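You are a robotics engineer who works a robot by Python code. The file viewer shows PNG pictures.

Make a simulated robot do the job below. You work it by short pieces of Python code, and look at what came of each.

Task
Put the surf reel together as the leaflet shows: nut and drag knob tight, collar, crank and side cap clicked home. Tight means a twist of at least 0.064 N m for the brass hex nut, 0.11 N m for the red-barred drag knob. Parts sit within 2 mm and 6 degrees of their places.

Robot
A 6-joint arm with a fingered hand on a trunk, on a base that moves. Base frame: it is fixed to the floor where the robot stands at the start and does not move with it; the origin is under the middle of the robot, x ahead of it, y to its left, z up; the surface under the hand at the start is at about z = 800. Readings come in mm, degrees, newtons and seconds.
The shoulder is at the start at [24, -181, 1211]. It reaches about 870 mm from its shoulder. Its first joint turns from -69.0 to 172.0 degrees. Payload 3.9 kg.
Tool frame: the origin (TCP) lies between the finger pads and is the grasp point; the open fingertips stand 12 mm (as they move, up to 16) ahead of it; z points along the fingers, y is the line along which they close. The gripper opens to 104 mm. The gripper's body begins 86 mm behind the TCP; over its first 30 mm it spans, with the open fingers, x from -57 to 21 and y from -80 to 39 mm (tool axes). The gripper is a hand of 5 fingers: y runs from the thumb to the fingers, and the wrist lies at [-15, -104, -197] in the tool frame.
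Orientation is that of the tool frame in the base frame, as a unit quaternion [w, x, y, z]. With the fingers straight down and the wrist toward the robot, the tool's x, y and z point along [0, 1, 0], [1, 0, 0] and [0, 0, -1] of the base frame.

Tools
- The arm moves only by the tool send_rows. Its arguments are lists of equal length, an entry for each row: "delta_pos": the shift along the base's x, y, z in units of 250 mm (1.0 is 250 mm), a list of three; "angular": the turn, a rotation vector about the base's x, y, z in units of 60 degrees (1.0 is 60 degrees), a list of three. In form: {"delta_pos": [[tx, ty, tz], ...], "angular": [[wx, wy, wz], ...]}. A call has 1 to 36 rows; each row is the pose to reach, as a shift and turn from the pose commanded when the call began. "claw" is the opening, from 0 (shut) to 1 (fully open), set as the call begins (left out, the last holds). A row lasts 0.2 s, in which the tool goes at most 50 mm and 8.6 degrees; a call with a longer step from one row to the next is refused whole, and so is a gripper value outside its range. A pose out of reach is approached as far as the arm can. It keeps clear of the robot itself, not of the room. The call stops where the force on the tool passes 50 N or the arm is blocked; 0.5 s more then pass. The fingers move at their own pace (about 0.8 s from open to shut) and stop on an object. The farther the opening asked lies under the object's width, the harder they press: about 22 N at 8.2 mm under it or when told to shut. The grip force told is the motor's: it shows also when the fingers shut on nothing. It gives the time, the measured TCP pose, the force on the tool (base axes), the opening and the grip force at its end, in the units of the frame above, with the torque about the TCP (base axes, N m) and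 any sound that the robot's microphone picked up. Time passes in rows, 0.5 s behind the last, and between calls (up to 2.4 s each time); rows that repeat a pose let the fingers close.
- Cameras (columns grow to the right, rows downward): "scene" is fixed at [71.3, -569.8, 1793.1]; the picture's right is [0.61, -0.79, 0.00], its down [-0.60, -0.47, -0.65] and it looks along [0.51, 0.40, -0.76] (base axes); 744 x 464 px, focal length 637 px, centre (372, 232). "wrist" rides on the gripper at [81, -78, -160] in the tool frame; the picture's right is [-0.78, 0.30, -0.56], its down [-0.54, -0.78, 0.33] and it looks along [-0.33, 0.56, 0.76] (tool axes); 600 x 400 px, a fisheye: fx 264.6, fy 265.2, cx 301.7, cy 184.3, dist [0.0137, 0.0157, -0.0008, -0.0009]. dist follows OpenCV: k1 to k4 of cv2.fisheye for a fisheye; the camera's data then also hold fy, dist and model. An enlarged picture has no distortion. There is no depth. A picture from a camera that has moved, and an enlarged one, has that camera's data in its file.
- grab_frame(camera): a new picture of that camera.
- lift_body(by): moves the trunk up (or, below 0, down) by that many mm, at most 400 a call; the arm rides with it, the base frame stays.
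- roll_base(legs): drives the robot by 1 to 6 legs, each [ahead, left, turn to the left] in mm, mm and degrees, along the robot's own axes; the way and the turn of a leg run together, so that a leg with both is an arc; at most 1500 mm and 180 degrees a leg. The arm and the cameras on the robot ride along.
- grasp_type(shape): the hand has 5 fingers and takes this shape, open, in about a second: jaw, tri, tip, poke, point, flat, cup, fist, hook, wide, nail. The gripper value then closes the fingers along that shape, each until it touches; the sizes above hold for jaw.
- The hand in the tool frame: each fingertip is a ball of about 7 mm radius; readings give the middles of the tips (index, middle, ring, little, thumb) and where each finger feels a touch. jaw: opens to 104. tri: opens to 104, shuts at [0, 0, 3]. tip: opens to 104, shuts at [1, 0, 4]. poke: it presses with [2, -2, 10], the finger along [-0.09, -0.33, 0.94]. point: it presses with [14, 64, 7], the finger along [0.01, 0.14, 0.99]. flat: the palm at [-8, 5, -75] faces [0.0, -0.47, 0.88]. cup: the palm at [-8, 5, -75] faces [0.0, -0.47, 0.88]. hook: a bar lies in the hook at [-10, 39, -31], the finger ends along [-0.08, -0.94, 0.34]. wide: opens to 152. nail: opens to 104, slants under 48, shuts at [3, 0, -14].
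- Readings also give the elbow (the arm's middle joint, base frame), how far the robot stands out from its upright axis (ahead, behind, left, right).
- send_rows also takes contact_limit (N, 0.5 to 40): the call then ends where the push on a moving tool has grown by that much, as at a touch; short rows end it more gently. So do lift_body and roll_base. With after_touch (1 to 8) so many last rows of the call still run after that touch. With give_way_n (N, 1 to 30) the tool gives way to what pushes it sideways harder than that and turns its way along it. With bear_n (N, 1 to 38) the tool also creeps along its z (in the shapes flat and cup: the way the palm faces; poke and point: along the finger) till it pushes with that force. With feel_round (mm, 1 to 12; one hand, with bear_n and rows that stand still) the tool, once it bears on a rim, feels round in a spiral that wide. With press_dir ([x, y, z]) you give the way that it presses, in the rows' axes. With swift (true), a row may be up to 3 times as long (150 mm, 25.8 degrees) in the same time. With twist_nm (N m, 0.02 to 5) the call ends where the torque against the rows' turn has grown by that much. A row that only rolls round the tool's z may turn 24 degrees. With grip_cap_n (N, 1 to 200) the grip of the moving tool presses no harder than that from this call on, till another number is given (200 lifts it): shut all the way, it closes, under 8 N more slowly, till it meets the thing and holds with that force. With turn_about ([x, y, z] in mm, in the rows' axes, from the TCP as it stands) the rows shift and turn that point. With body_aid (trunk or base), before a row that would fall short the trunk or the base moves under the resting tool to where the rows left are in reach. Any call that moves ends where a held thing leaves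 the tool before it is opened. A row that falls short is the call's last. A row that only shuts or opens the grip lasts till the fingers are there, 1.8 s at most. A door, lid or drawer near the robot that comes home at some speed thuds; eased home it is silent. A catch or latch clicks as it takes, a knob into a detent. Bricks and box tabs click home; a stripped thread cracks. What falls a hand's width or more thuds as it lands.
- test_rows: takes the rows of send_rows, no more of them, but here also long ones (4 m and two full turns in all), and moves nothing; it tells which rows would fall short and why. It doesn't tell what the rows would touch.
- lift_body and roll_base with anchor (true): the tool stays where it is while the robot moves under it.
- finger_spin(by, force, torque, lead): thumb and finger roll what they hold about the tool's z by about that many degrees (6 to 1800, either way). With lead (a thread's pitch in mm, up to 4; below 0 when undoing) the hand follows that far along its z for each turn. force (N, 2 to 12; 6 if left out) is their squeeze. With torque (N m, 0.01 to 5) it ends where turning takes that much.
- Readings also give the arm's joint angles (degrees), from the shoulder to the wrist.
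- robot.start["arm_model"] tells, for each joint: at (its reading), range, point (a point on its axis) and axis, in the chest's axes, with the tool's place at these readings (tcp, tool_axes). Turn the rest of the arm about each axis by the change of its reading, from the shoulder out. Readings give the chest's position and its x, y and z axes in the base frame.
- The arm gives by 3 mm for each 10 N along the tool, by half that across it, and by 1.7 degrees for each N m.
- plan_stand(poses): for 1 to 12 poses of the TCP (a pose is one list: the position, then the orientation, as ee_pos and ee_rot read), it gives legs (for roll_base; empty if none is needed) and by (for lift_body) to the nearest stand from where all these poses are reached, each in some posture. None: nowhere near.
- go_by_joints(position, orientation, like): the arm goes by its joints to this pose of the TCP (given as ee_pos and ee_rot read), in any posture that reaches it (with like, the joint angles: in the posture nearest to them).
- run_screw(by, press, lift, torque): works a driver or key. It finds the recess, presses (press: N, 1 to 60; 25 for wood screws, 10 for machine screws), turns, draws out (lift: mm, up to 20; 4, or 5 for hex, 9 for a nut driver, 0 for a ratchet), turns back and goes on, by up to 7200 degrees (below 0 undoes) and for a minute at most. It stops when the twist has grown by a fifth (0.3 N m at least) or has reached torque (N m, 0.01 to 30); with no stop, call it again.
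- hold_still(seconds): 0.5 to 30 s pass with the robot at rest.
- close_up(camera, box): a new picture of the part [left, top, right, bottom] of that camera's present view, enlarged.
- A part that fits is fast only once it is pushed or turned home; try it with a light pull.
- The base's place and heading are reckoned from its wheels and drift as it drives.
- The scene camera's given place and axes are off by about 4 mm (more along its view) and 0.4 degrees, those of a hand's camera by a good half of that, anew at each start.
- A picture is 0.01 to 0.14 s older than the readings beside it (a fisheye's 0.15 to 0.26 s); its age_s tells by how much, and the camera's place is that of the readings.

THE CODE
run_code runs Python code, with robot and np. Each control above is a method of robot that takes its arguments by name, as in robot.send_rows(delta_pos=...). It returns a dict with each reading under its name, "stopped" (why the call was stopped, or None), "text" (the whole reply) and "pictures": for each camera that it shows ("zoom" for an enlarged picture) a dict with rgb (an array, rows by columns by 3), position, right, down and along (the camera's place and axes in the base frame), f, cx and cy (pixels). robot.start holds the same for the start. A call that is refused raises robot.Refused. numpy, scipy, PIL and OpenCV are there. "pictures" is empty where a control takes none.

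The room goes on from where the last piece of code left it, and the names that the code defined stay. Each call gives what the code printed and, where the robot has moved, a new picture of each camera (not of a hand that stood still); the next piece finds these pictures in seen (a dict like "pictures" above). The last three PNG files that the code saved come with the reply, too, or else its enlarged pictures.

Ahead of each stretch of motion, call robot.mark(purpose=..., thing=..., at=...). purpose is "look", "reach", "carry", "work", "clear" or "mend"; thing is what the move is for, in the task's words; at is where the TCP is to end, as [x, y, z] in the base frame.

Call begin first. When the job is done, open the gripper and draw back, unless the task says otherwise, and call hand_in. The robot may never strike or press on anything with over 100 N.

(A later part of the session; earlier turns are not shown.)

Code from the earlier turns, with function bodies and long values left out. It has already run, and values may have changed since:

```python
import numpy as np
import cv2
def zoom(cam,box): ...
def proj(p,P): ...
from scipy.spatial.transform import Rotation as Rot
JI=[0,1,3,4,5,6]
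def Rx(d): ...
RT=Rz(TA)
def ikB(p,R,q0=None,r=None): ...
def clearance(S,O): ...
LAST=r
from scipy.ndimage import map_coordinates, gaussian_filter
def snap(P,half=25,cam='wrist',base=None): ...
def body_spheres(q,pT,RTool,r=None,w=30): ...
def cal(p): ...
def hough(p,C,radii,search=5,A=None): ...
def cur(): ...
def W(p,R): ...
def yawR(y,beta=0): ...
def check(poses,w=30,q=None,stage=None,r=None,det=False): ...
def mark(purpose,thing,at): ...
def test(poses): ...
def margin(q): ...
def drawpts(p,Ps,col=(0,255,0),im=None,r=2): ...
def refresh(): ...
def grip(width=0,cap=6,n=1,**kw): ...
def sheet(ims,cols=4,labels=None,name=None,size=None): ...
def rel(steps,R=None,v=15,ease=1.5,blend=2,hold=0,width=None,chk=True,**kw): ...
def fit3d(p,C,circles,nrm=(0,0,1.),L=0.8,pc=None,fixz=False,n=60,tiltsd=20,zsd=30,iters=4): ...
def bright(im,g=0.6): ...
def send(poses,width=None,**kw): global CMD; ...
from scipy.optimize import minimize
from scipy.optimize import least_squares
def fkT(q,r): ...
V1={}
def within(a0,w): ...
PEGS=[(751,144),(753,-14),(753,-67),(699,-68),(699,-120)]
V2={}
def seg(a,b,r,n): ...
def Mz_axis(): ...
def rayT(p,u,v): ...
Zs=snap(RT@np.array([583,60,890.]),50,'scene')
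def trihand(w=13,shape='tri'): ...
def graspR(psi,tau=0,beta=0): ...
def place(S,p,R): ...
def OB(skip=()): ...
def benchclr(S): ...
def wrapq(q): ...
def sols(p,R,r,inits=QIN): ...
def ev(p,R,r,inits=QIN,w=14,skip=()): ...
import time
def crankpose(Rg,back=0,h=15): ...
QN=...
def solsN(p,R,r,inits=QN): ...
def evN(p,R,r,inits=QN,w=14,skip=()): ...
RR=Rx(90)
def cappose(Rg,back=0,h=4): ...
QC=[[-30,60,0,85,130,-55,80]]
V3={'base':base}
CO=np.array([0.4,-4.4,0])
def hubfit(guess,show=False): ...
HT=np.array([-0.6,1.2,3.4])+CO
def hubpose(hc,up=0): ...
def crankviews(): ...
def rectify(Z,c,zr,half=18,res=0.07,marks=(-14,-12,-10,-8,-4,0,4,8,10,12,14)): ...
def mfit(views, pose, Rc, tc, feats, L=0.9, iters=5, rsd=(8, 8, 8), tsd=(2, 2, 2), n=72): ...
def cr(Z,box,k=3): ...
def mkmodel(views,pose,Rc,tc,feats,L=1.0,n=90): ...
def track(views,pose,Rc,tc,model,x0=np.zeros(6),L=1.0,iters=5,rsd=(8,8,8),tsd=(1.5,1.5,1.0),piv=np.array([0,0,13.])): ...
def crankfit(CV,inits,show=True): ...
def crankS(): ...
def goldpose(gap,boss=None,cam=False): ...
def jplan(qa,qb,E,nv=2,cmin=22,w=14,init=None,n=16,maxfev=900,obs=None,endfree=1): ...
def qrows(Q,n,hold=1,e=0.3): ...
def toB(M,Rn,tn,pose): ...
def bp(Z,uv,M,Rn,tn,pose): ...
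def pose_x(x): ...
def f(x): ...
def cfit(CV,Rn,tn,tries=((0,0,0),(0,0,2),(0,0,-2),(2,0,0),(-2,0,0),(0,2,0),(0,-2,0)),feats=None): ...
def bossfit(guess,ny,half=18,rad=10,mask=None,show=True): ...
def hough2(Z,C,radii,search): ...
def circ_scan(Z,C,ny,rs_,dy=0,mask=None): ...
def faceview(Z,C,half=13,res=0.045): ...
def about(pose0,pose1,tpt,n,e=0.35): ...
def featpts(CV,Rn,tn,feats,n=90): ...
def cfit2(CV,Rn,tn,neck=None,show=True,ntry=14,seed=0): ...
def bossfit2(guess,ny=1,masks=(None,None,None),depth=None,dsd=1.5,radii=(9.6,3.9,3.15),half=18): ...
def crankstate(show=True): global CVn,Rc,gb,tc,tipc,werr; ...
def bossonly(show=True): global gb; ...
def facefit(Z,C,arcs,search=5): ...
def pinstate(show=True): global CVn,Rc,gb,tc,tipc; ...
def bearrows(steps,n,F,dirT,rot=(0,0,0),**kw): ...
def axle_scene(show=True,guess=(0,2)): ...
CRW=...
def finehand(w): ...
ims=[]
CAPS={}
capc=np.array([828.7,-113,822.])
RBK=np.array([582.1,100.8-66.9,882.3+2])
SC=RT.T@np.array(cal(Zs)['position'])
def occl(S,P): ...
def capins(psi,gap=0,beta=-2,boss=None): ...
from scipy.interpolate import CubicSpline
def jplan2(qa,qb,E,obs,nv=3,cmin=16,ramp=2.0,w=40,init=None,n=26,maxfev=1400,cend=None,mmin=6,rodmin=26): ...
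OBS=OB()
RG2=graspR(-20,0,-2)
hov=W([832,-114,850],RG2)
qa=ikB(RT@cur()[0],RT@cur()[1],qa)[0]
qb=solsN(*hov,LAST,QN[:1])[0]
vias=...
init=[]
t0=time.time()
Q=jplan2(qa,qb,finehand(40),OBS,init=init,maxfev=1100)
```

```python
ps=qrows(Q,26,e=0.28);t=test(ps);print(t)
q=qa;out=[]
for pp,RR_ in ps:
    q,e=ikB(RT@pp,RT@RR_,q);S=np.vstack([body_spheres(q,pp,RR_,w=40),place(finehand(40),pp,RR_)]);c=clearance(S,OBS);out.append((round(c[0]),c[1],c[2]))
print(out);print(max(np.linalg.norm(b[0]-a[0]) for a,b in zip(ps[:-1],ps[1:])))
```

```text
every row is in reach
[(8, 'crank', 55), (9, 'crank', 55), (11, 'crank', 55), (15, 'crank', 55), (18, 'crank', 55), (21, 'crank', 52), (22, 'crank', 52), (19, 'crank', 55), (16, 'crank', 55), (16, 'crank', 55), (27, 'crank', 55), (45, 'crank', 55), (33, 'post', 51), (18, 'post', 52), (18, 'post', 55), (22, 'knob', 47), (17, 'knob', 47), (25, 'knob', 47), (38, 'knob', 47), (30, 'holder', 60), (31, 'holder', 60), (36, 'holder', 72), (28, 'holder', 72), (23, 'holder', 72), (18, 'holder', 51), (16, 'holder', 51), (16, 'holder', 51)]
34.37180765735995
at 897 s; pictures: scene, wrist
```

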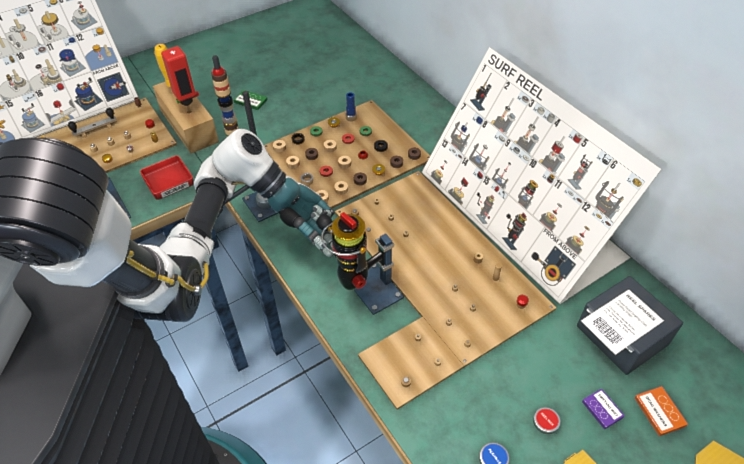

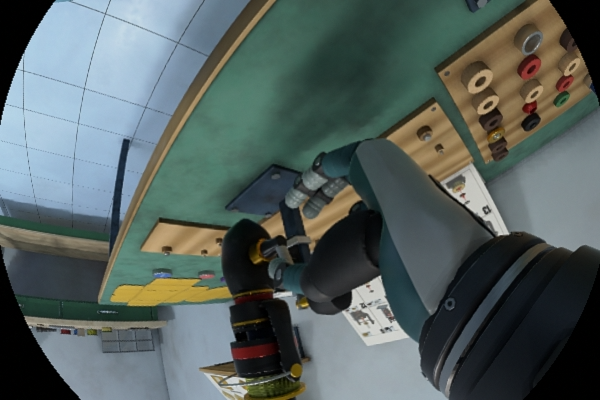

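```python
ps2=[(pp+np.array([12,3,10])*np.exp(-((i-15.5)/4.5)**2)+np.array([0,3,0])*np.exp(-((i-8.5)/2.5)**2),RR_) for i,(pp,RR_) in enumerate(ps)]
q=qa;out=[]
for pp,RR_ in ps2:
    q,e=ikB(RT@pp,RT@RR_,q);S=np.vstack([body_spheres(q,pp,RR_,w=40),place(finehand(40),pp,RR_)]);c=clearance(S,OBS);out.append((round(c[0]),c[1]))
print(out);t=test(ps2);print(t)
mark('reach','side cap',[832,-114,825.5])
if 'short' not in t and min(o[0] for o in out[4:])>=15:
    r=send(ps2)
    base=refresh();Zp=snap(RT@np.array([829,-113,820.]),22,base=base);Zc=snap(RT@np.array([583,90,940.]),90,'scene')
    sheet([bright(Zp['rgb'],0.7),bright(Zc['rgb'],0.7)],2)
```

```text
[(8, 'crank'), (9, 'crank'), (11, 'crank'), (15, 'crank'), (18, 'crank'), (21, 'crank'), (22, 'crank'), (21, 'crank'), (19, 'crank'), (20, 'crank'), (31, 'crank'), (50, 'crank'), (39, 'post'), (28, 'post'), (32, 'post'), (37, 'knob'), (30, 'knob'), (35, 'knob'), (45, 'knob'), (36, 'holder'), (35, 'holder'), (39, 'holder'), (29, 'holder'), (24, 'holder'), (18, 'holder'), (16, 'holder'), (16, 'holder')]
every row is in reach
t 903.7 stop: None | T [ 833.5 -112.8  849.2] yaw -19.6 tilt [ 1.9 -0.7] F [0.5 0.5 0.8] M [0.0, 0.0, -0.03] w 40.4 g 0.0 idx [ 9.7 26.6  4.1] thb [  0.3 -27.7   2.6]
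    joints allow a turn about the tool's z of : [40.0, -30.0]
    meas-CMD [ 2.6 -7.7 -0.1] meas-target [ 1.4  1.2 -0.9]
at 904 s; pictures: scene, wrist, i369.png
```

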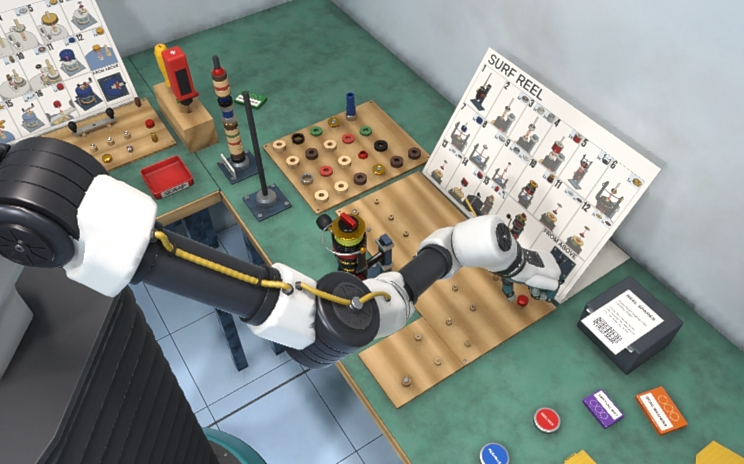

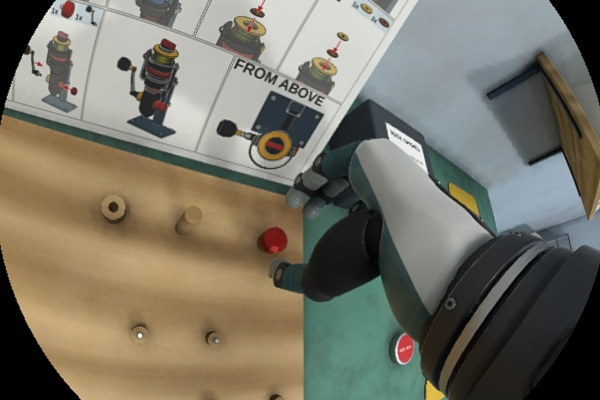

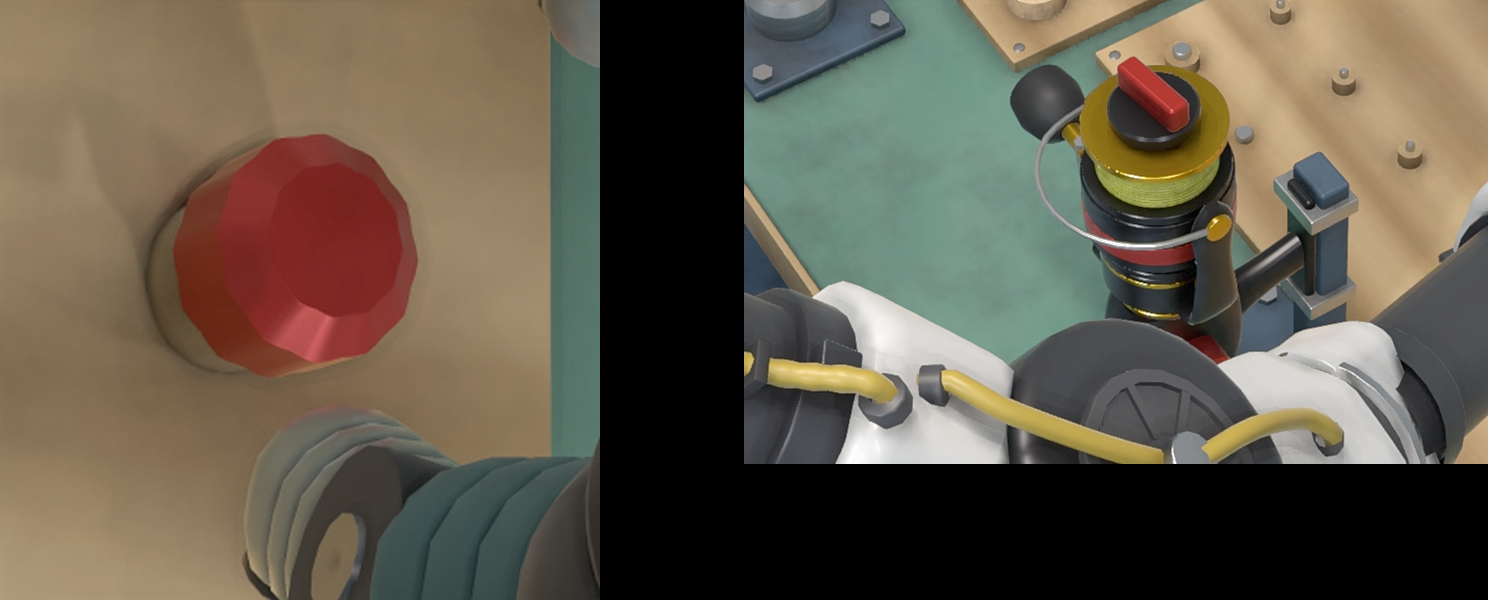

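```python
def capfit(guess,z0=817.2):
    base=refresh();Z=snap(RT@np.r_[guess[:2],z0+4],20,base=base);cp=RT.T@np.array(cal(Z)['position']);ca=np.degrees(np.arctan2(cp[1]-guess[1],cp[0]-guess[0]))
    C0=hough(cal(Z),RT@np.r_[guess[:2],z0+9.1],[10.45],6);C0[2]=z0
    c1,n1,i1,o1=fit3d(Z,C0,[(10.45,9.1),(10.45,0,within(ca,80)),(6.9,12.2)],fixz=True,tiltsd=0.3,L=0.7,n=70)
    capfit.im=o1;p,R=cur();c=RT.T@c1;print('cap cam',c.round(2),'tool(cam)',(R.T@(c-p)).round(2),'inl %.2f scale %.3f'%(i1,fit3d.scale));return c
cc=capfit(np.array([829,-112.]))
def cappick(cc,up=0): return W(np.r_[cc[:2],822+up]-RG2@HT,RG2)
print(cappick(cc)[0]-cur()[0])
V3['fin']=zoom('wrist',[100,30,205,140]);V3['above']=zoom('wrist',[210,80,325,180])
sheet([bright(capfit.im,0.7),bright(V3['fin']['rgb'],0.8),bright(V3['above']['rgb'],0.8)],3)
```

```text
cap cam [ 829.86 -110.6   817.2 ] tool(cam) [ 2.28 -5.4  33.3 ] inl 0.77 scale 1.007
[ -0.36123104   2.72879233 -25.14625879]
at 904 s; pictures: i370.png
```

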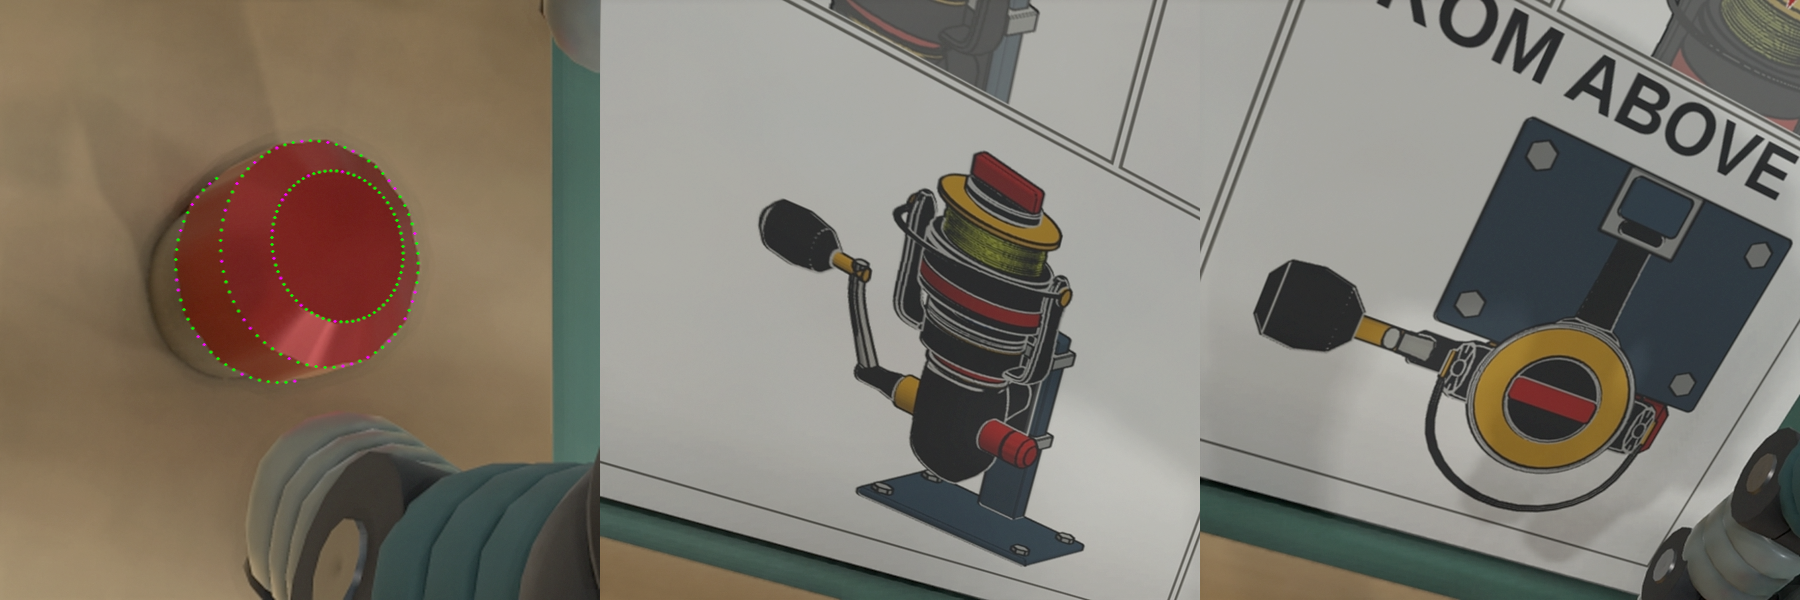

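```python
V3['fin2']=zoom('wrist',[140,40,190,90]);V3['finpose']=cur();V3['finbase']=refresh()
dlt=cappick(cc)[0]-cur()[0]+[0,0.4,0.5]
r=rel([dlt*[0.9,0.9,0.45],dlt],v=6,hold=1,width=33,contact_limit=4)
cc=capfit(cc);print(cappick(cc)[0]-cur()[0])
sheet([bright(capfit.im,0.7),bright(V3['fin2']['rgb'],0.8)],2)
```

```text
t 905.4 stop: None | T [ 830.  -113.9  824.1] yaw -19.7 tilt [ 1.8 -0.7] F [ 0.2 -0.2  0.6] M [0.0, -0.01, -0.01] w 32.1 g 0.0 idx [ 8.2 22.8  4.2] thb [ -0.3 -24.9   2.8]
    joints allow a turn about the tool's z of : [30.0, -30.0]
    meas-CMD [ -0.6 -12.   -0.6] meas-target [-2.9 -2.8 -1.9]
cap cam [ 828.96 -109.77  817.2 ] tool(cam) [ 0.94 -4.39  6.33] inl 0.65 scale 0.985
[-0.66543406  1.41543334  1.84036833]
at 905 s; pictures: scene, wrist, i371.png
```

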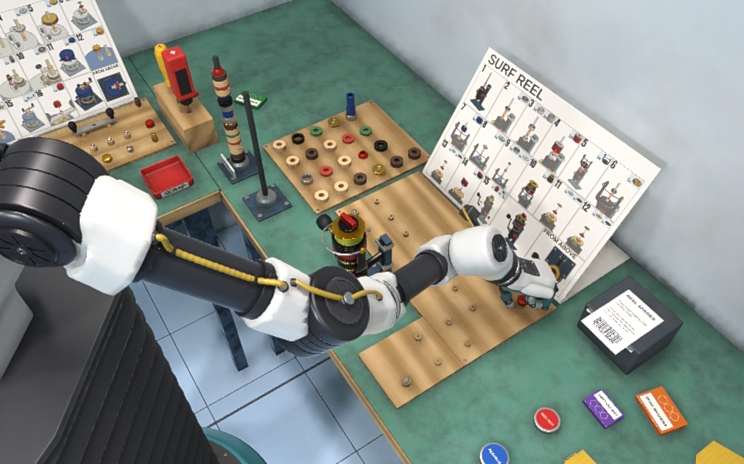

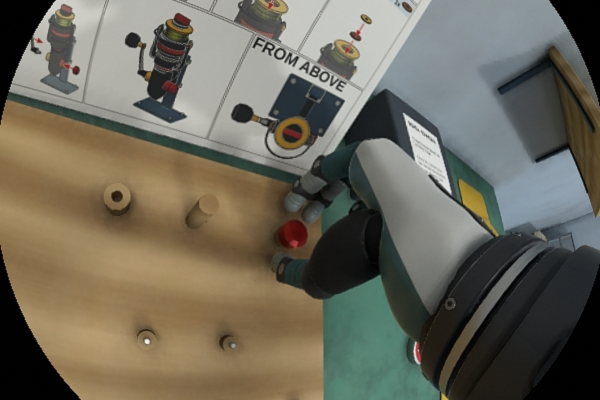

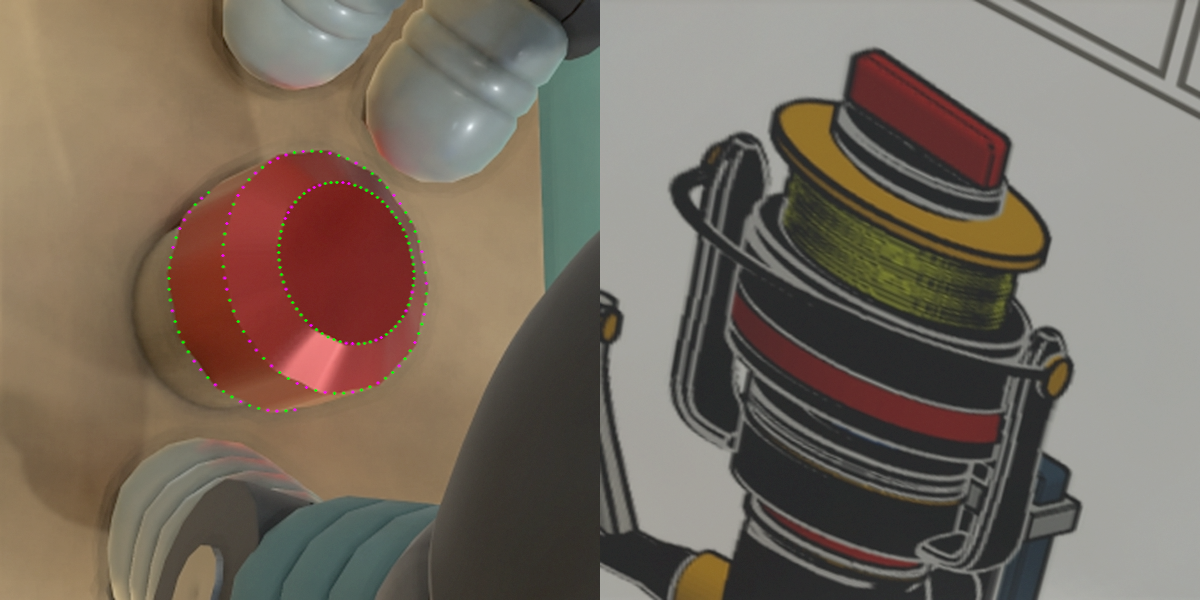

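```python
base=refresh()
ZL=zoom('wrist',[70,0,230,150]);ZL2=zoom('wrist',[150,5,205,60]);ZL3=zoom('wrist',[125,10,205,90])
g=cv2.cvtColor(ZL['rgb'],cv2.COLOR_RGB2GRAY);lsd=cv2.createLineSegmentDetector();L=lsd.detect(g)[0][:,0];ln=np.hypot(L[:,2]-L[:,0],L[:,3]-L[:,1]);L=L[ln>110];ln=ln[ln>110]
N=[];im=ZL['rgb'].copy()
for l in L:
    a=rayT(ZL,l[0],l[1])[1];b=rayT(ZL,l[2],l[3])[1];n=np.cross(a,b);N.append(n/np.linalg.norm(n))
N=np.array(N);hor=np.abs(N[:,1])<0.08
for l,h_ in zip(L,hor): cv2.line(im,(int(l[0]),int(l[1])),(int(l[2]),int(l[3])),(255,0,0) if h_ else (0,255,0),1)
dh=np.linalg.svd(N[hor]*ln[hor,None])[2][-1];dv=np.linalg.svd(N[~hor]*ln[~hor,None])[2][-1];print(dh.round(3),dv.round(3),dh@dv,hor.sum(),(~hor).sum())
sheet([im,ZL2['rgb'],ZL3['rgb']],3)
```

```text
[ 0.015 -1.     0.01 ] [ 0.043 -0.1    0.994] 0.11043649924315913 14 14
at 905 s; pictures: i372.png
```

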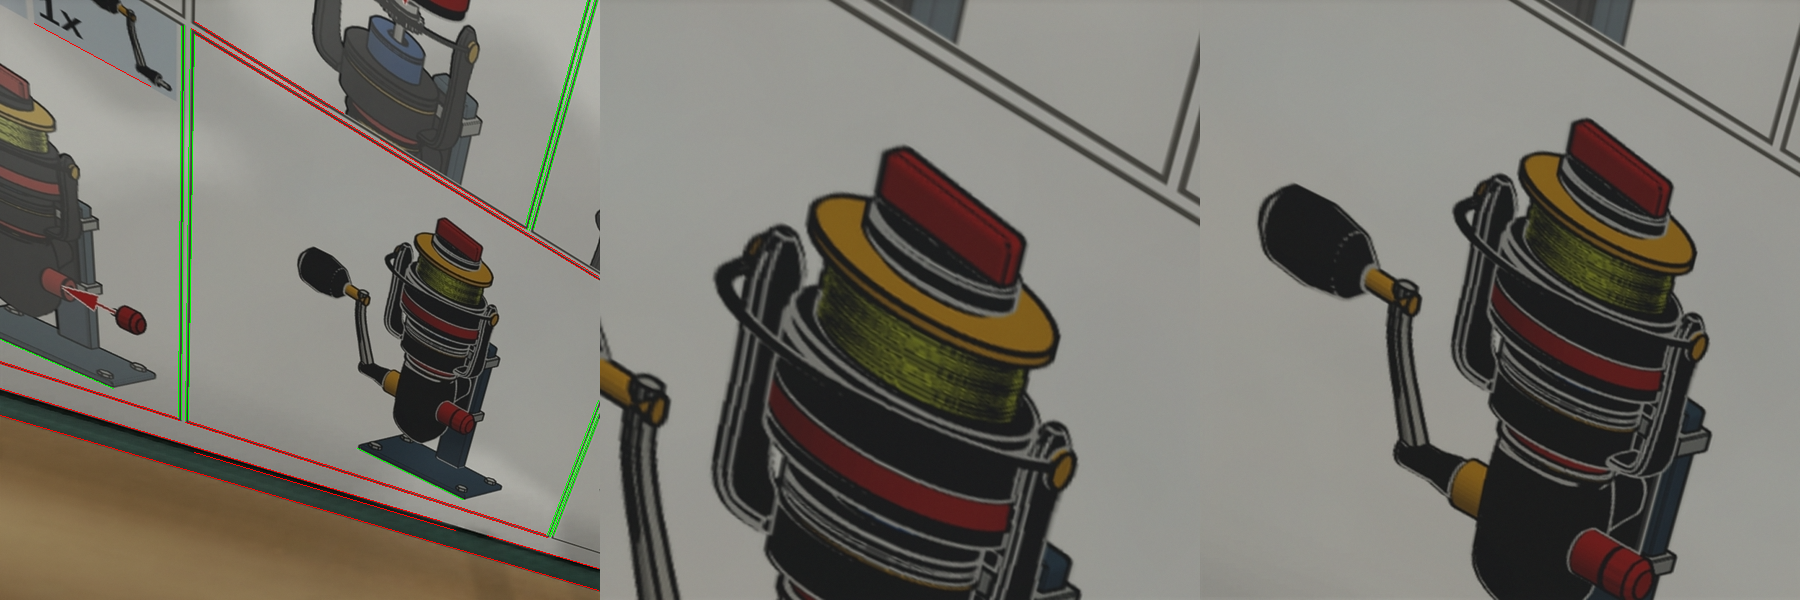

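```python
ver=(~hor)&(np.abs(L[:,2]-L[:,0])<np.abs(L[:,3]-L[:,1]))
dv=np.linalg.svd(N[ver]*ln[ver,None])[2][-1];dv*=np.sign(dv[2]);print(dv.round(3),dh@dv)
nl=np.cross(dh,dv);nl/=np.linalg.norm(nl);dv=np.cross(nl,dh);P0=np.array([892,0,802.])
def leafpt(Z,u,v): o,d=rayT(Z,u,v);x=o+d*((P0-o)@nl)/(d@nl);return np.array([(x-P0)@dh,(x-P0)@dv])
def leafrect(Z,c,half,res):
    us=np.arange(-half[0],half[0],res)+c[0];vs=np.arange(half[1],-half[1],-res)+c[1];G=np.stack(np.meshgrid(vs,us,indexing='ij'),-1)
    Pt=(P0+G[...,1:2]*dh+G[...,0:1]*dv).reshape(-1,3);uv=(proj(cal(Z),Pt@RT.T)-.5).reshape(G.shape).astype(np.float32)
    return cv2.remap(Z['rgb'],uv[...,0],uv[...,1],cv2.INTER_CUBIC)
cL=leafpt(ZL2,320,330);print(cL,leafpt(ZL,430,350))
LR=leafrect(ZL2,cL,(16,18),0.035);LR2=leafrect(ZL,leafpt(ZL,420,350),(34,42),0.082)
sheet([bright(LR,0.7),bright(LR2,0.7)],2)
```

```text
[0.499 0.014 0.867] 0.0020465141047677667
[-11.77315579  72.67397162] [-12.46014113  51.39600193]
at 905 s; pictures: i373.png
```

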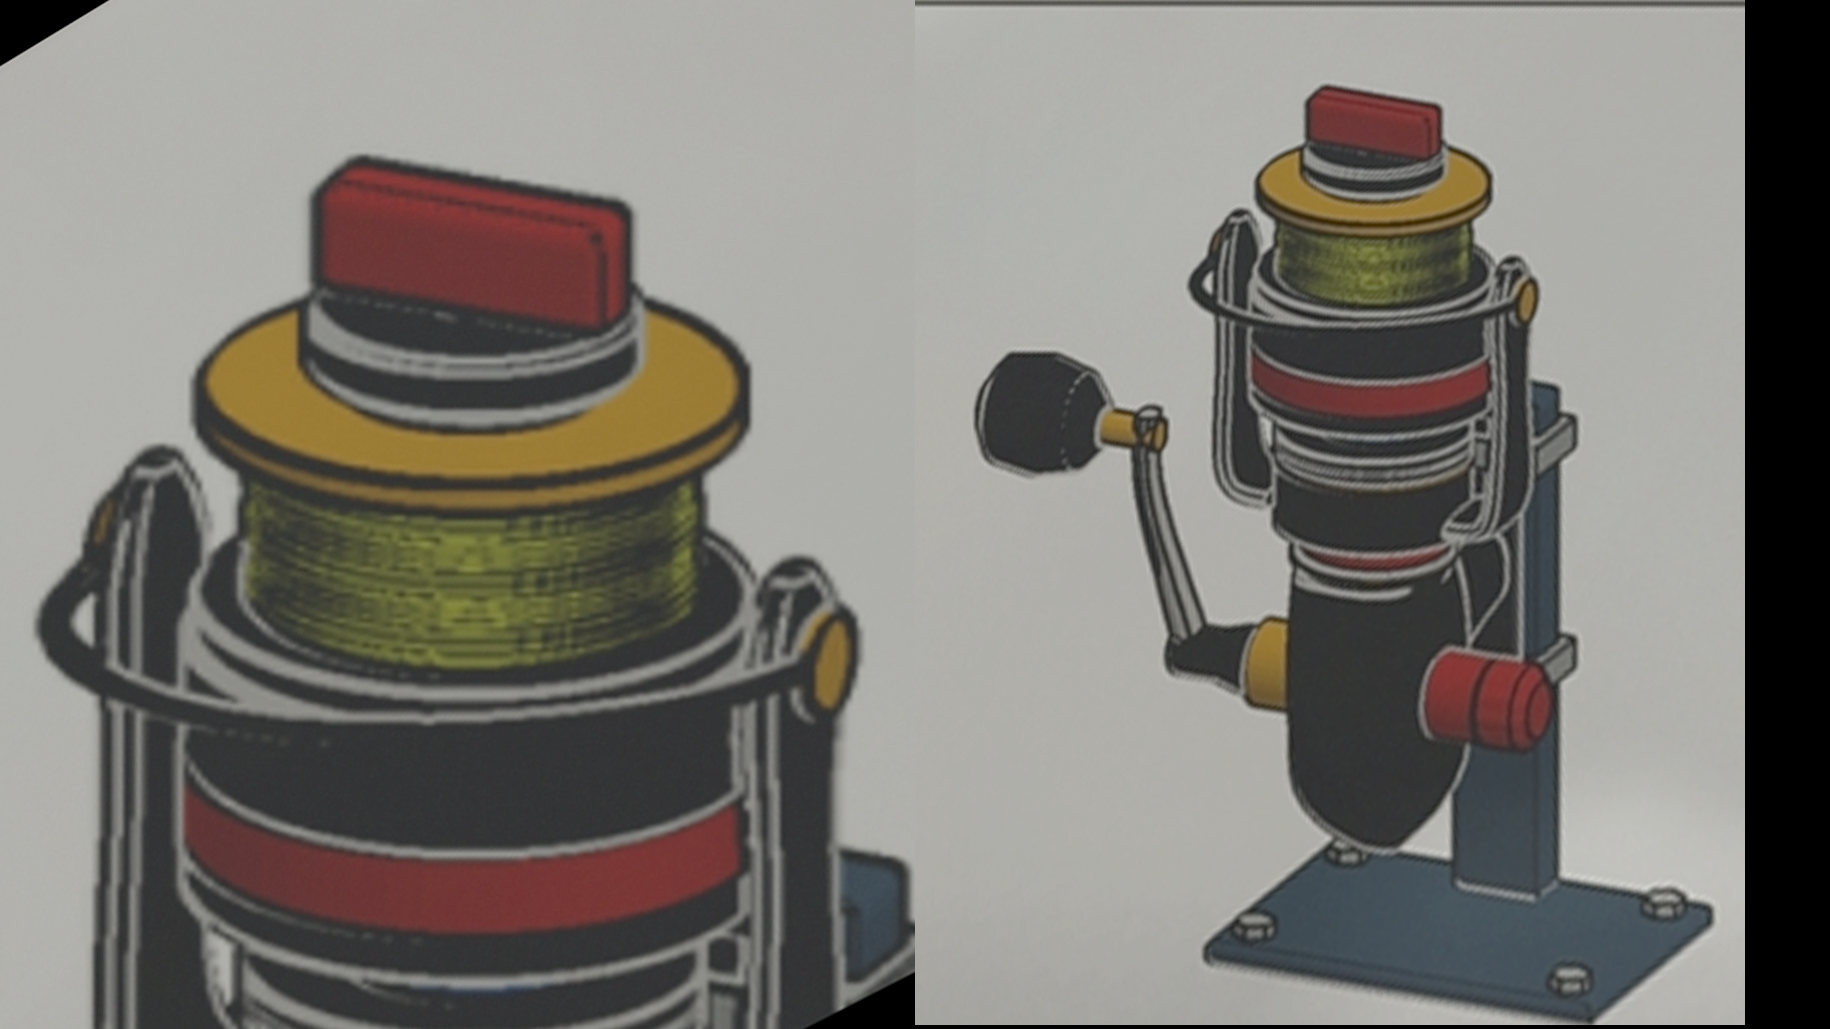

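```python
BOXC=[262,205,322,265]
refresh();ZC0=zoom('wrist',BOXC);PC0=cur()
r=grip(0,cap=14,n=2)
refresh();ZC1=zoom('wrist',BOXC)
if sum(t is not None for t in LAST['touch'])>=3:
    mark('carry','side cap',cur()[0]+[0,0,22])
    r=rel([[0,0,22]],v=6,hold=1,contact_limit=6)
refresh();ZC2=zoom('wrist',BOXC);PC2=cur();Zc=snap(RT@np.array([833,-107,835.]),35,'scene')
sheet([bright(z['rgb'],0.7) for z in (ZC0,ZC1,ZC2,Zc)],2)
```

```text
t 907.3 stop: None | T [ 830.1 -113.8  824.3] yaw -19.6 tilt [ 1.8 -0.7] F [ 0.4 -1.2  0.3] M [0.0, 0.01, -0.01] w 13.0 g 14.2 idx [ 9.3 12.   4.4] thb [ -0.5 -15.7   3.4]
    mean force : [0.28, 0.2, 0.09]
    touch : [[6.9, 8.3, 4.5], [-5.6, 7.9, 2.9], None, None, [-0.3, -10.4, 2.5]]
    joints allow a turn about the tool's z of : [30.0, -30.0]
t 909.0 stop: None | T [ 832.6 -110.9  847.1] yaw -19.7 tilt [ 1.9 -0.7] F [-0.8  0.2  0.3] M [-0.02, -0.01, -0.02] w 13.5 g 13.7 idx [ 9.3 12.   4.4] thb [ -0.6 -15.    1.6]
    touch : [[6.5, 7.6, 4.1], [-5.6, 8.7, 2.8], None, None, [-0.6, -10.0, 2.1]]
    joints allow a turn about the tool's z of : [40.0, -30.0]
    meas-CMD [ 2.1 -8.9  0.4] meas-target [-0.1  1.   1.2]
at 909 s; pictures: scene, wrist, i374.png
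```

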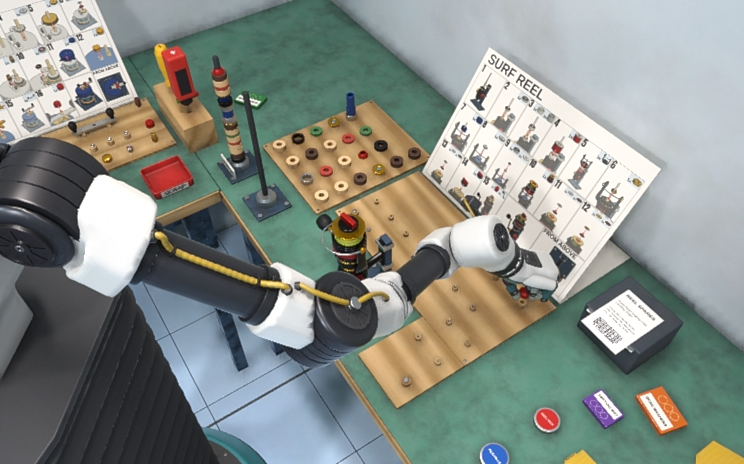

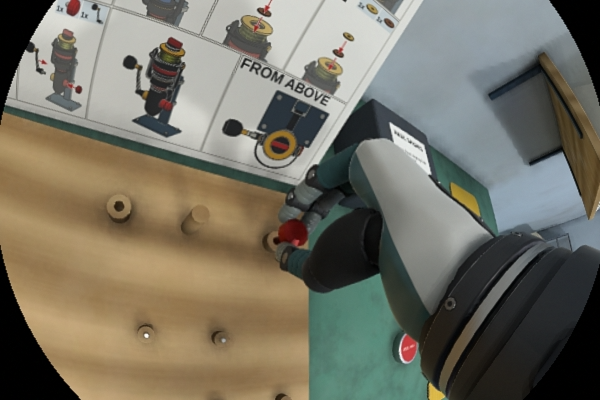

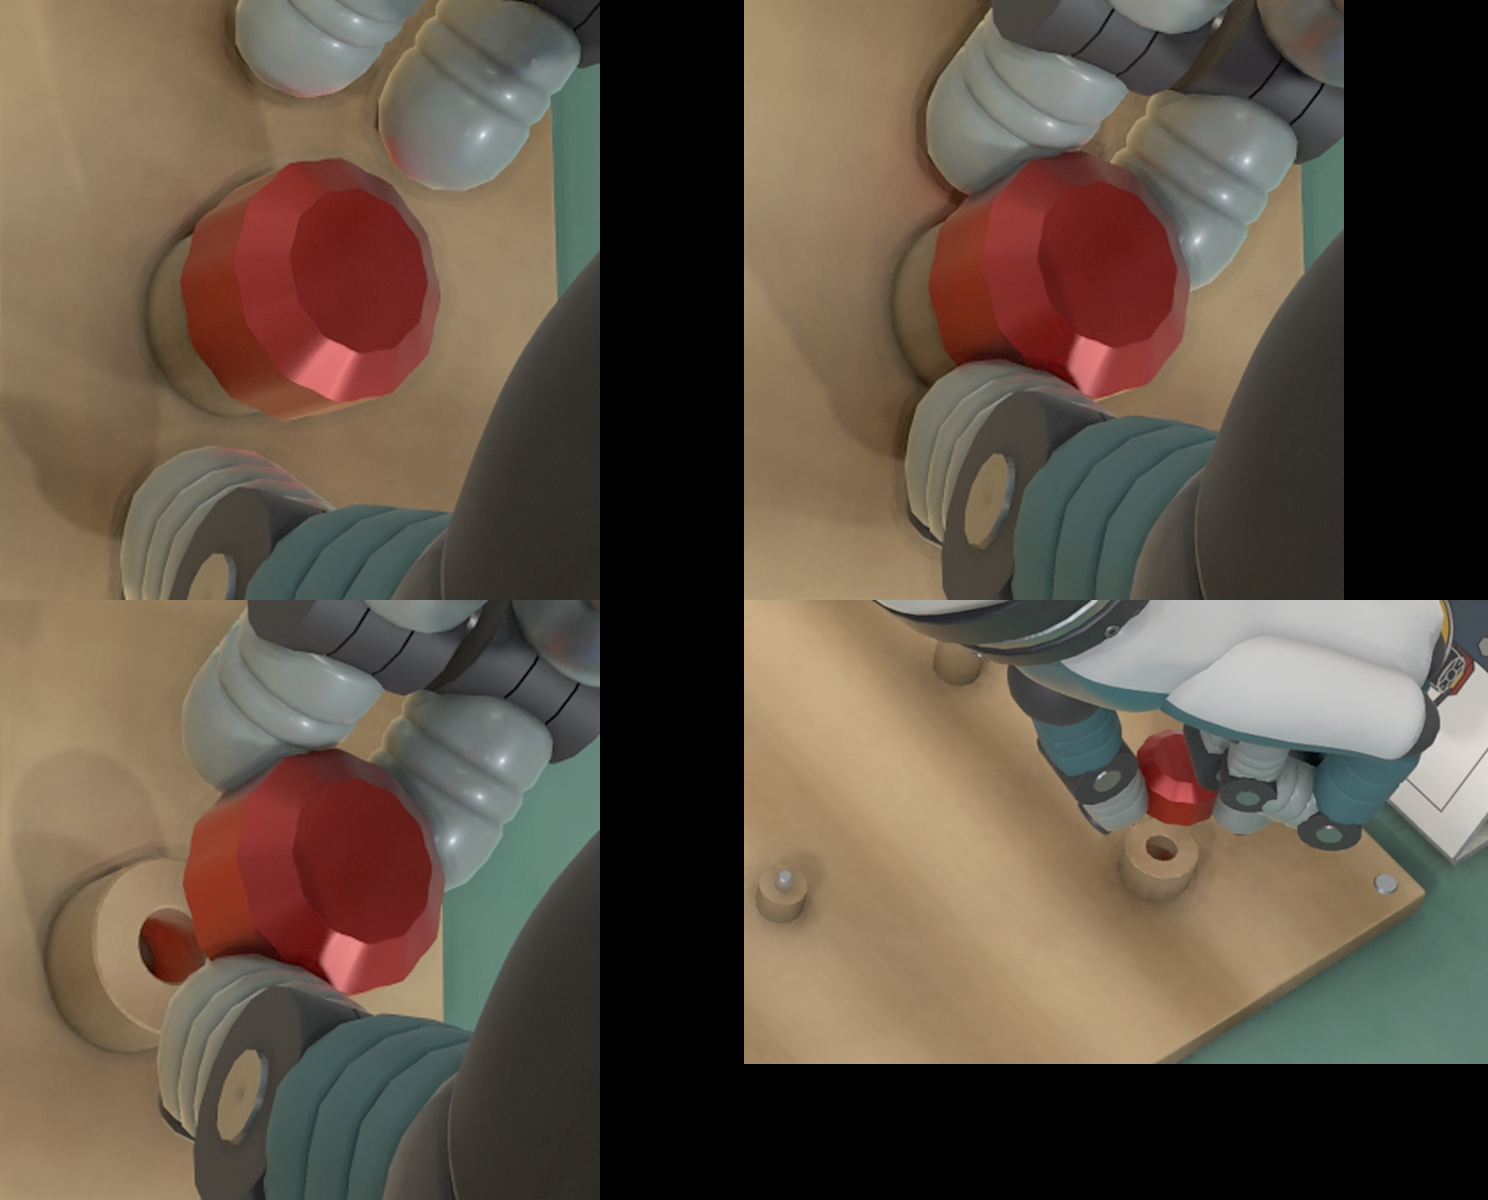

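```python
def revfit(Z,pose,Rn,tn,feats,prior=None,psd=1.2,n=84,scales=(4,2),tiltsd=6):
    p,R=pose;pc=cal(Z);cam=Rn.T@(R.T@(RT.T@np.array(pc['position'])-p)-tn);a0=np.degrees(np.arctan2(cam[1],cam[0]));M=[];Tn=[]
    for rad,z,lo,hi in feats:
        th=np.radians(a0+np.linspace(lo,hi,max(4,int(n*(hi-lo)/360)),endpoint=False));M.append(np.c_[rad*np.cos(th),rad*np.sin(th),np.full(len(th),z)]);Tn.append(np.c_[-np.sin(th),np.cos(th),0*th])
    M=np.vstack(M);Tn=np.vstack(Tn);pv=np.array([0,0,5.])
    def ps_(x): R2=Rn@Rot.from_rotvec(np.radians([x[3],x[4],0])).as_matrix();return R2,tn+Rn@(pv+x[:3])-R2@pv
    x=np.zeros(5)
    for s in scales:
        im=gaussian_filter(Z['rgb'].astype(float)**0.6*9,(s,s,0));gx,gy=np.gradient(im,axis=1)*s,np.gradient(im,axis=0)*s
        def sc(x):
            R2,t2=ps_(x);uv=proj(pc,toB(M,R2,t2,pose));t=proj(pc,toB(M+0.01*Tn,R2,t2,pose))-uv;t/=np.linalg.norm(t,axis=1)[:,None];c=[uv[:,1]-.5,uv[:,0]-.5]
            g=np.sqrt(sum((map_coordinates(gx[...,j],c,order=1)*t[:,1]-map_coordinates(gy[...,j],c,order=1)*t[:,0])**2 for j in range(3)))
            return -np.log1p(g/1.0).sum()+0.5*(((t2-(tn if prior is None else prior))/psd)**2).sum()+0.5*((x[3:]/tiltsd)**2).sum()
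        for _ in range(2): x=minimize(sc,x,method='Nelder-Mead',options=dict(initial_simplex=np.vstack([x]+[x+np.eye(5)[j]*(0.12 if j<3 else 0.5)*s for j in range(5)]),maxfev=250)).x
    R2,t2=ps_(x);revfit.im=bright(drawpts(Z,toB(M,R2,t2,pose),r=1.1),0.7);return R2,t2
FC=[(10.45,9.1,-180,180),(6.9,12.2,-180,180),(10.45,0,-75,35)]
p,R=PC0;Rq0,tq0=R.T.copy(),R.T@(cc-p)
Ra,ta=revfit(ZC0,PC0,Rq0,tq0,FC,psd=0.6);print('rest',ta.round(2),tq0.round(2),(R@Ra[:,2]).round(3));i0=revfit.im
Rq_,tq=revfit(ZC2,PC2,Ra,ta,FC,psd=0.6);print('held',tq.round(2),(PC2[1]@Rq_[:,2]).round(3),'centre of band (kin)',(tq+Rq_@[0,0,4.5]-CO).round(1))
F_=np.array(LAST['fingertips'])[[0,1,4]];print(F_,least_squares(lambda c:np.linalg.norm(F_[:,:2]-c[:2],axis=1)-c[2],[0,0,15.]).x)
sheet([i0,revfit.im],2)
```

```text
rest [ 0.06 -3.61  8.19] [ 0.94 -4.39  6.33] [0.001 0.007 1.   ]
held [ 0.21 -3.08  7.51] [0.011 0.022 1.   ] centre of band (kin) [-0.1  1.5  3. ]
[[  9.3  12.    4.4]
 [ -8.   11.6   3.8]
 [ -0.6 -15.    1.6]] [ 0.92850758 -0.24545278 14.83350933]
at 909 s; pictures: i375.png
```

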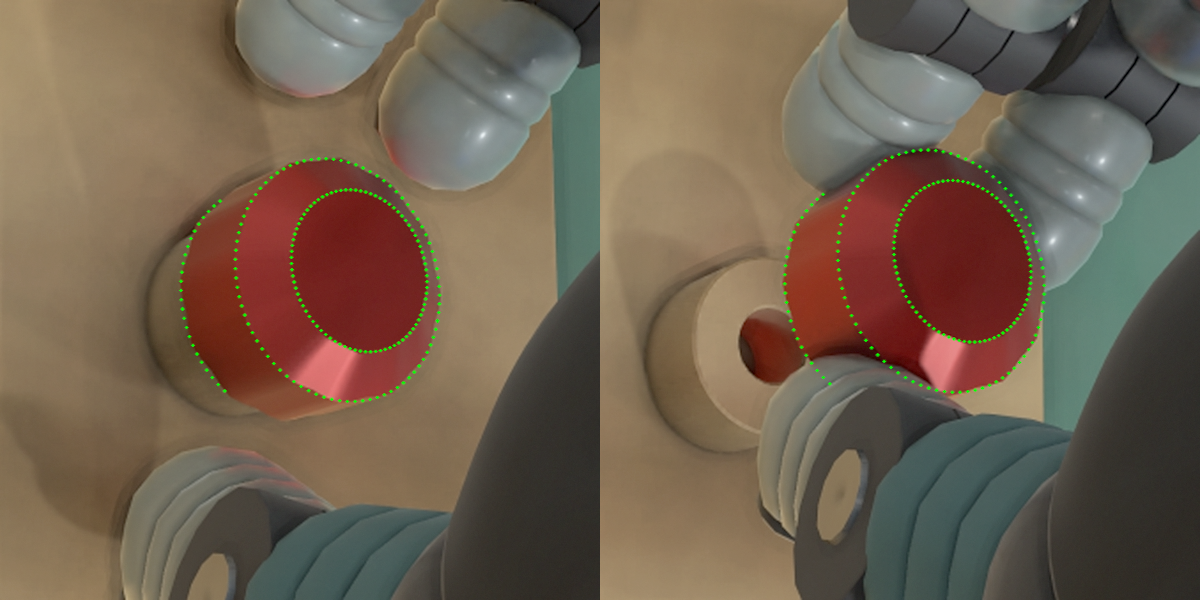

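```python
RBK=np.array([582,36,886.])
def capR(psi):
    R0_=RR@graspR(psi,0,-2);a=R0_@Rq_[:,2];v=np.cross(a,[0,-1,0]);return Rot.from_rotvec(v/np.linalg.norm(v)*np.arcsin(np.linalg.norm(v))).as_matrix()@R0_
def redpose(gap,psi=-135,boss=None): Rt=capR(psi);return W((RBK if boss is None else boss)+[0,-gap,0]-Rt@(tq-CO),Rt)
for psi in (-128,-132,-136,-140):
    pp,RR_=redpose(22,psi);q=solsN(pp,RR_,LAST,QC)[0];S=body_spheres(q,pp,RR_,w=14);print(psi,pp.round(),q.round(),round(margin(q)),round(benchclr(S)),clearance(S,OB()),occl(S[24:],RBK))
pre=redpose(22,-134);qb=solsN(*pre,LAST,QC)[0];qa=ikB(RT@cur()[0],RT@cur()[1],LAST['joint angles'])[0]
OBS['holder']=np.array(seg((832,-41,810),(832,-41,844),6,7)+[[832,13,815,10],[832,-111,810,10]]+[[x,y,812,8] for x,y in ([(v[0],v[1]) for v in (PEGS.values() if isinstance(PEGS,dict) else PEGS)])])
E=np.vstack([finehand(14),[[0,0,3,12],[0,0,12,5]]])
t0=time.time();Q=jplan2(qa,qb,E,OBS,nv=2,cmin=28,w=14,n=18,maxfev=600,ramp=4);print(time.time()-t0)
for q in Q[::20].tolist()+[Q[-1]]: pp,RR_=fkT(np.array(q),LAST);print(pp.round(),RR_[:,2].round(2),np.round(q))
```

```text
-128 [583.   7. 887.] [-28.  64.   0.  65. 143. -74. 103.] 21 43 (np.float64(55.383066895659255), 'rotor', 24) (-7, 9)
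-132 [583.   7. 887.] [-24.  63.   0.  62. 140. -79. 107.] 24 44 (np.float64(56.05032841986461), 'rotor', 24) (-5, 9)
-136 [583.   7. 887.] [-20.  61.   0.  58. 138. -84. 110.] 26 45 (np.float64(56.77120973251495), 'rotor', 24) (-4, 9)
-140 [583.   7. 887.] [-17.  59.   0.  55. 136. -89. 113.] 26 47 (np.float64(57.54079094495782), 'rotor', 24) (-4, 9)
[[8.1, 3.1, 5.1, -10.9, -11.8, -8.4], [5.8, 6.4, 1.4, -2.3, -8.1, -4.0]] (561, 0, array([11., 15., 20., 28., 33., 41., 45., 38., 34., 35., 31., 28., 34.,
       32., 31., 32., 28., 24.]), array([48., 49., 50., 51., 53., 52., 48., 44., 42., 40., 39., 38., 37.,
       36., 35., 34., 29., 25.]))
15.509389400482178
[ 832. -110.  848.] [ 0.03 -0.01 -1.  ] [  2.  49.   0.  53.  17. -44.  64.]
[ 827. -106.  855.] [-0.02  0.02 -1.  ] [  2.  50.   0.  54.  21. -49.  65.]
[ 817. -100.  863.] [-0.1   0.08 -0.99] [  3.  52.   0.  57.  28. -56.  66.]
[797. -90. 870.] [-0.2   0.18 -0.96] [  3.  54.   0.  59.  38. -64.  68.]
[768. -80. 872.] [-0.31  0.35 -0.89] [  1.  58.   0.  60.  52. -70.  72.]
[731. -69. 873.] [-0.37  0.56 -0.74] [ -2.  61.   0.  60.  71. -74.  79.]
[694. -52. 876.] [-0.35  0.76 -0.55] [ -7.  64.   0.  59.  91. -77.  87.]
[658. -31. 878.] [-0.27  0.89 -0.36] [-12.  64.   0.  59. 108. -78.  95.]
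[624. -13. 880.] [-0.18  0.96 -0.21] [-16.  64.   0.  59. 122. -80. 101.]
[599.  -1. 883.] [-0.08  0.99 -0.1 ] [-20.  63.   0.  60. 132. -81. 105.]
[583.   7. 887.] [-0.01  1.   -0.04] [-22.  62.   0.  60. 139. -82. 108.]
at 909 s; pictures: none, as the robot has not moved
```

```python
ps=qrows(Q,21,e=0.3);t=test(ps);print(t,check(ps,w=14))
mark('carry','side cap',redpose(0,-134)[0])
if 'short' not in t:
    r=send(ps)
    base=refresh();ZC3=zoom('wrist',[240,200,322,275]);PC3=cur();Zc=snap(RT@np.array([583,25,889.]),35,'scene')
    sheet([bright(z['rgb'],0.7) for z in (ZC3,Zc)],2)
```

```text
check: rows 22 margin 25 clearance 56 ('rotor', 24) step 8 q [-22.  62.   0.  60. 139. -82. 108.]
every row is in reach (np.float64(24.75451553339181), np.float64(56.370118169073464), np.float64(8.065495832360149))
t 913.6 stop: None | T [583.9   5.7 885.8] yaw -176.9 tilt [-0.5 57.2] F [-0.6  0.4  0.4] M [0.01, -0.02, -0.03] w 12.5 g 13.6 idx [ 7.7 11.7  4.1] thb [ -0.2 -16.2   2.5]
    touch : [[5.5, 8.2, 3.2], [-6.0, 8.2, 3.7], None, None, [-0.3, -11.7, 3.5]]
    joints allow a turn about the tool's z of : [20.0, -30.0]
    meas-CMD [ 2.4 -9.1 -0.1] meas-target [ 0.8 -0.9 -1.4]
at 914 s; pictures: scene, wrist, i376.png
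```

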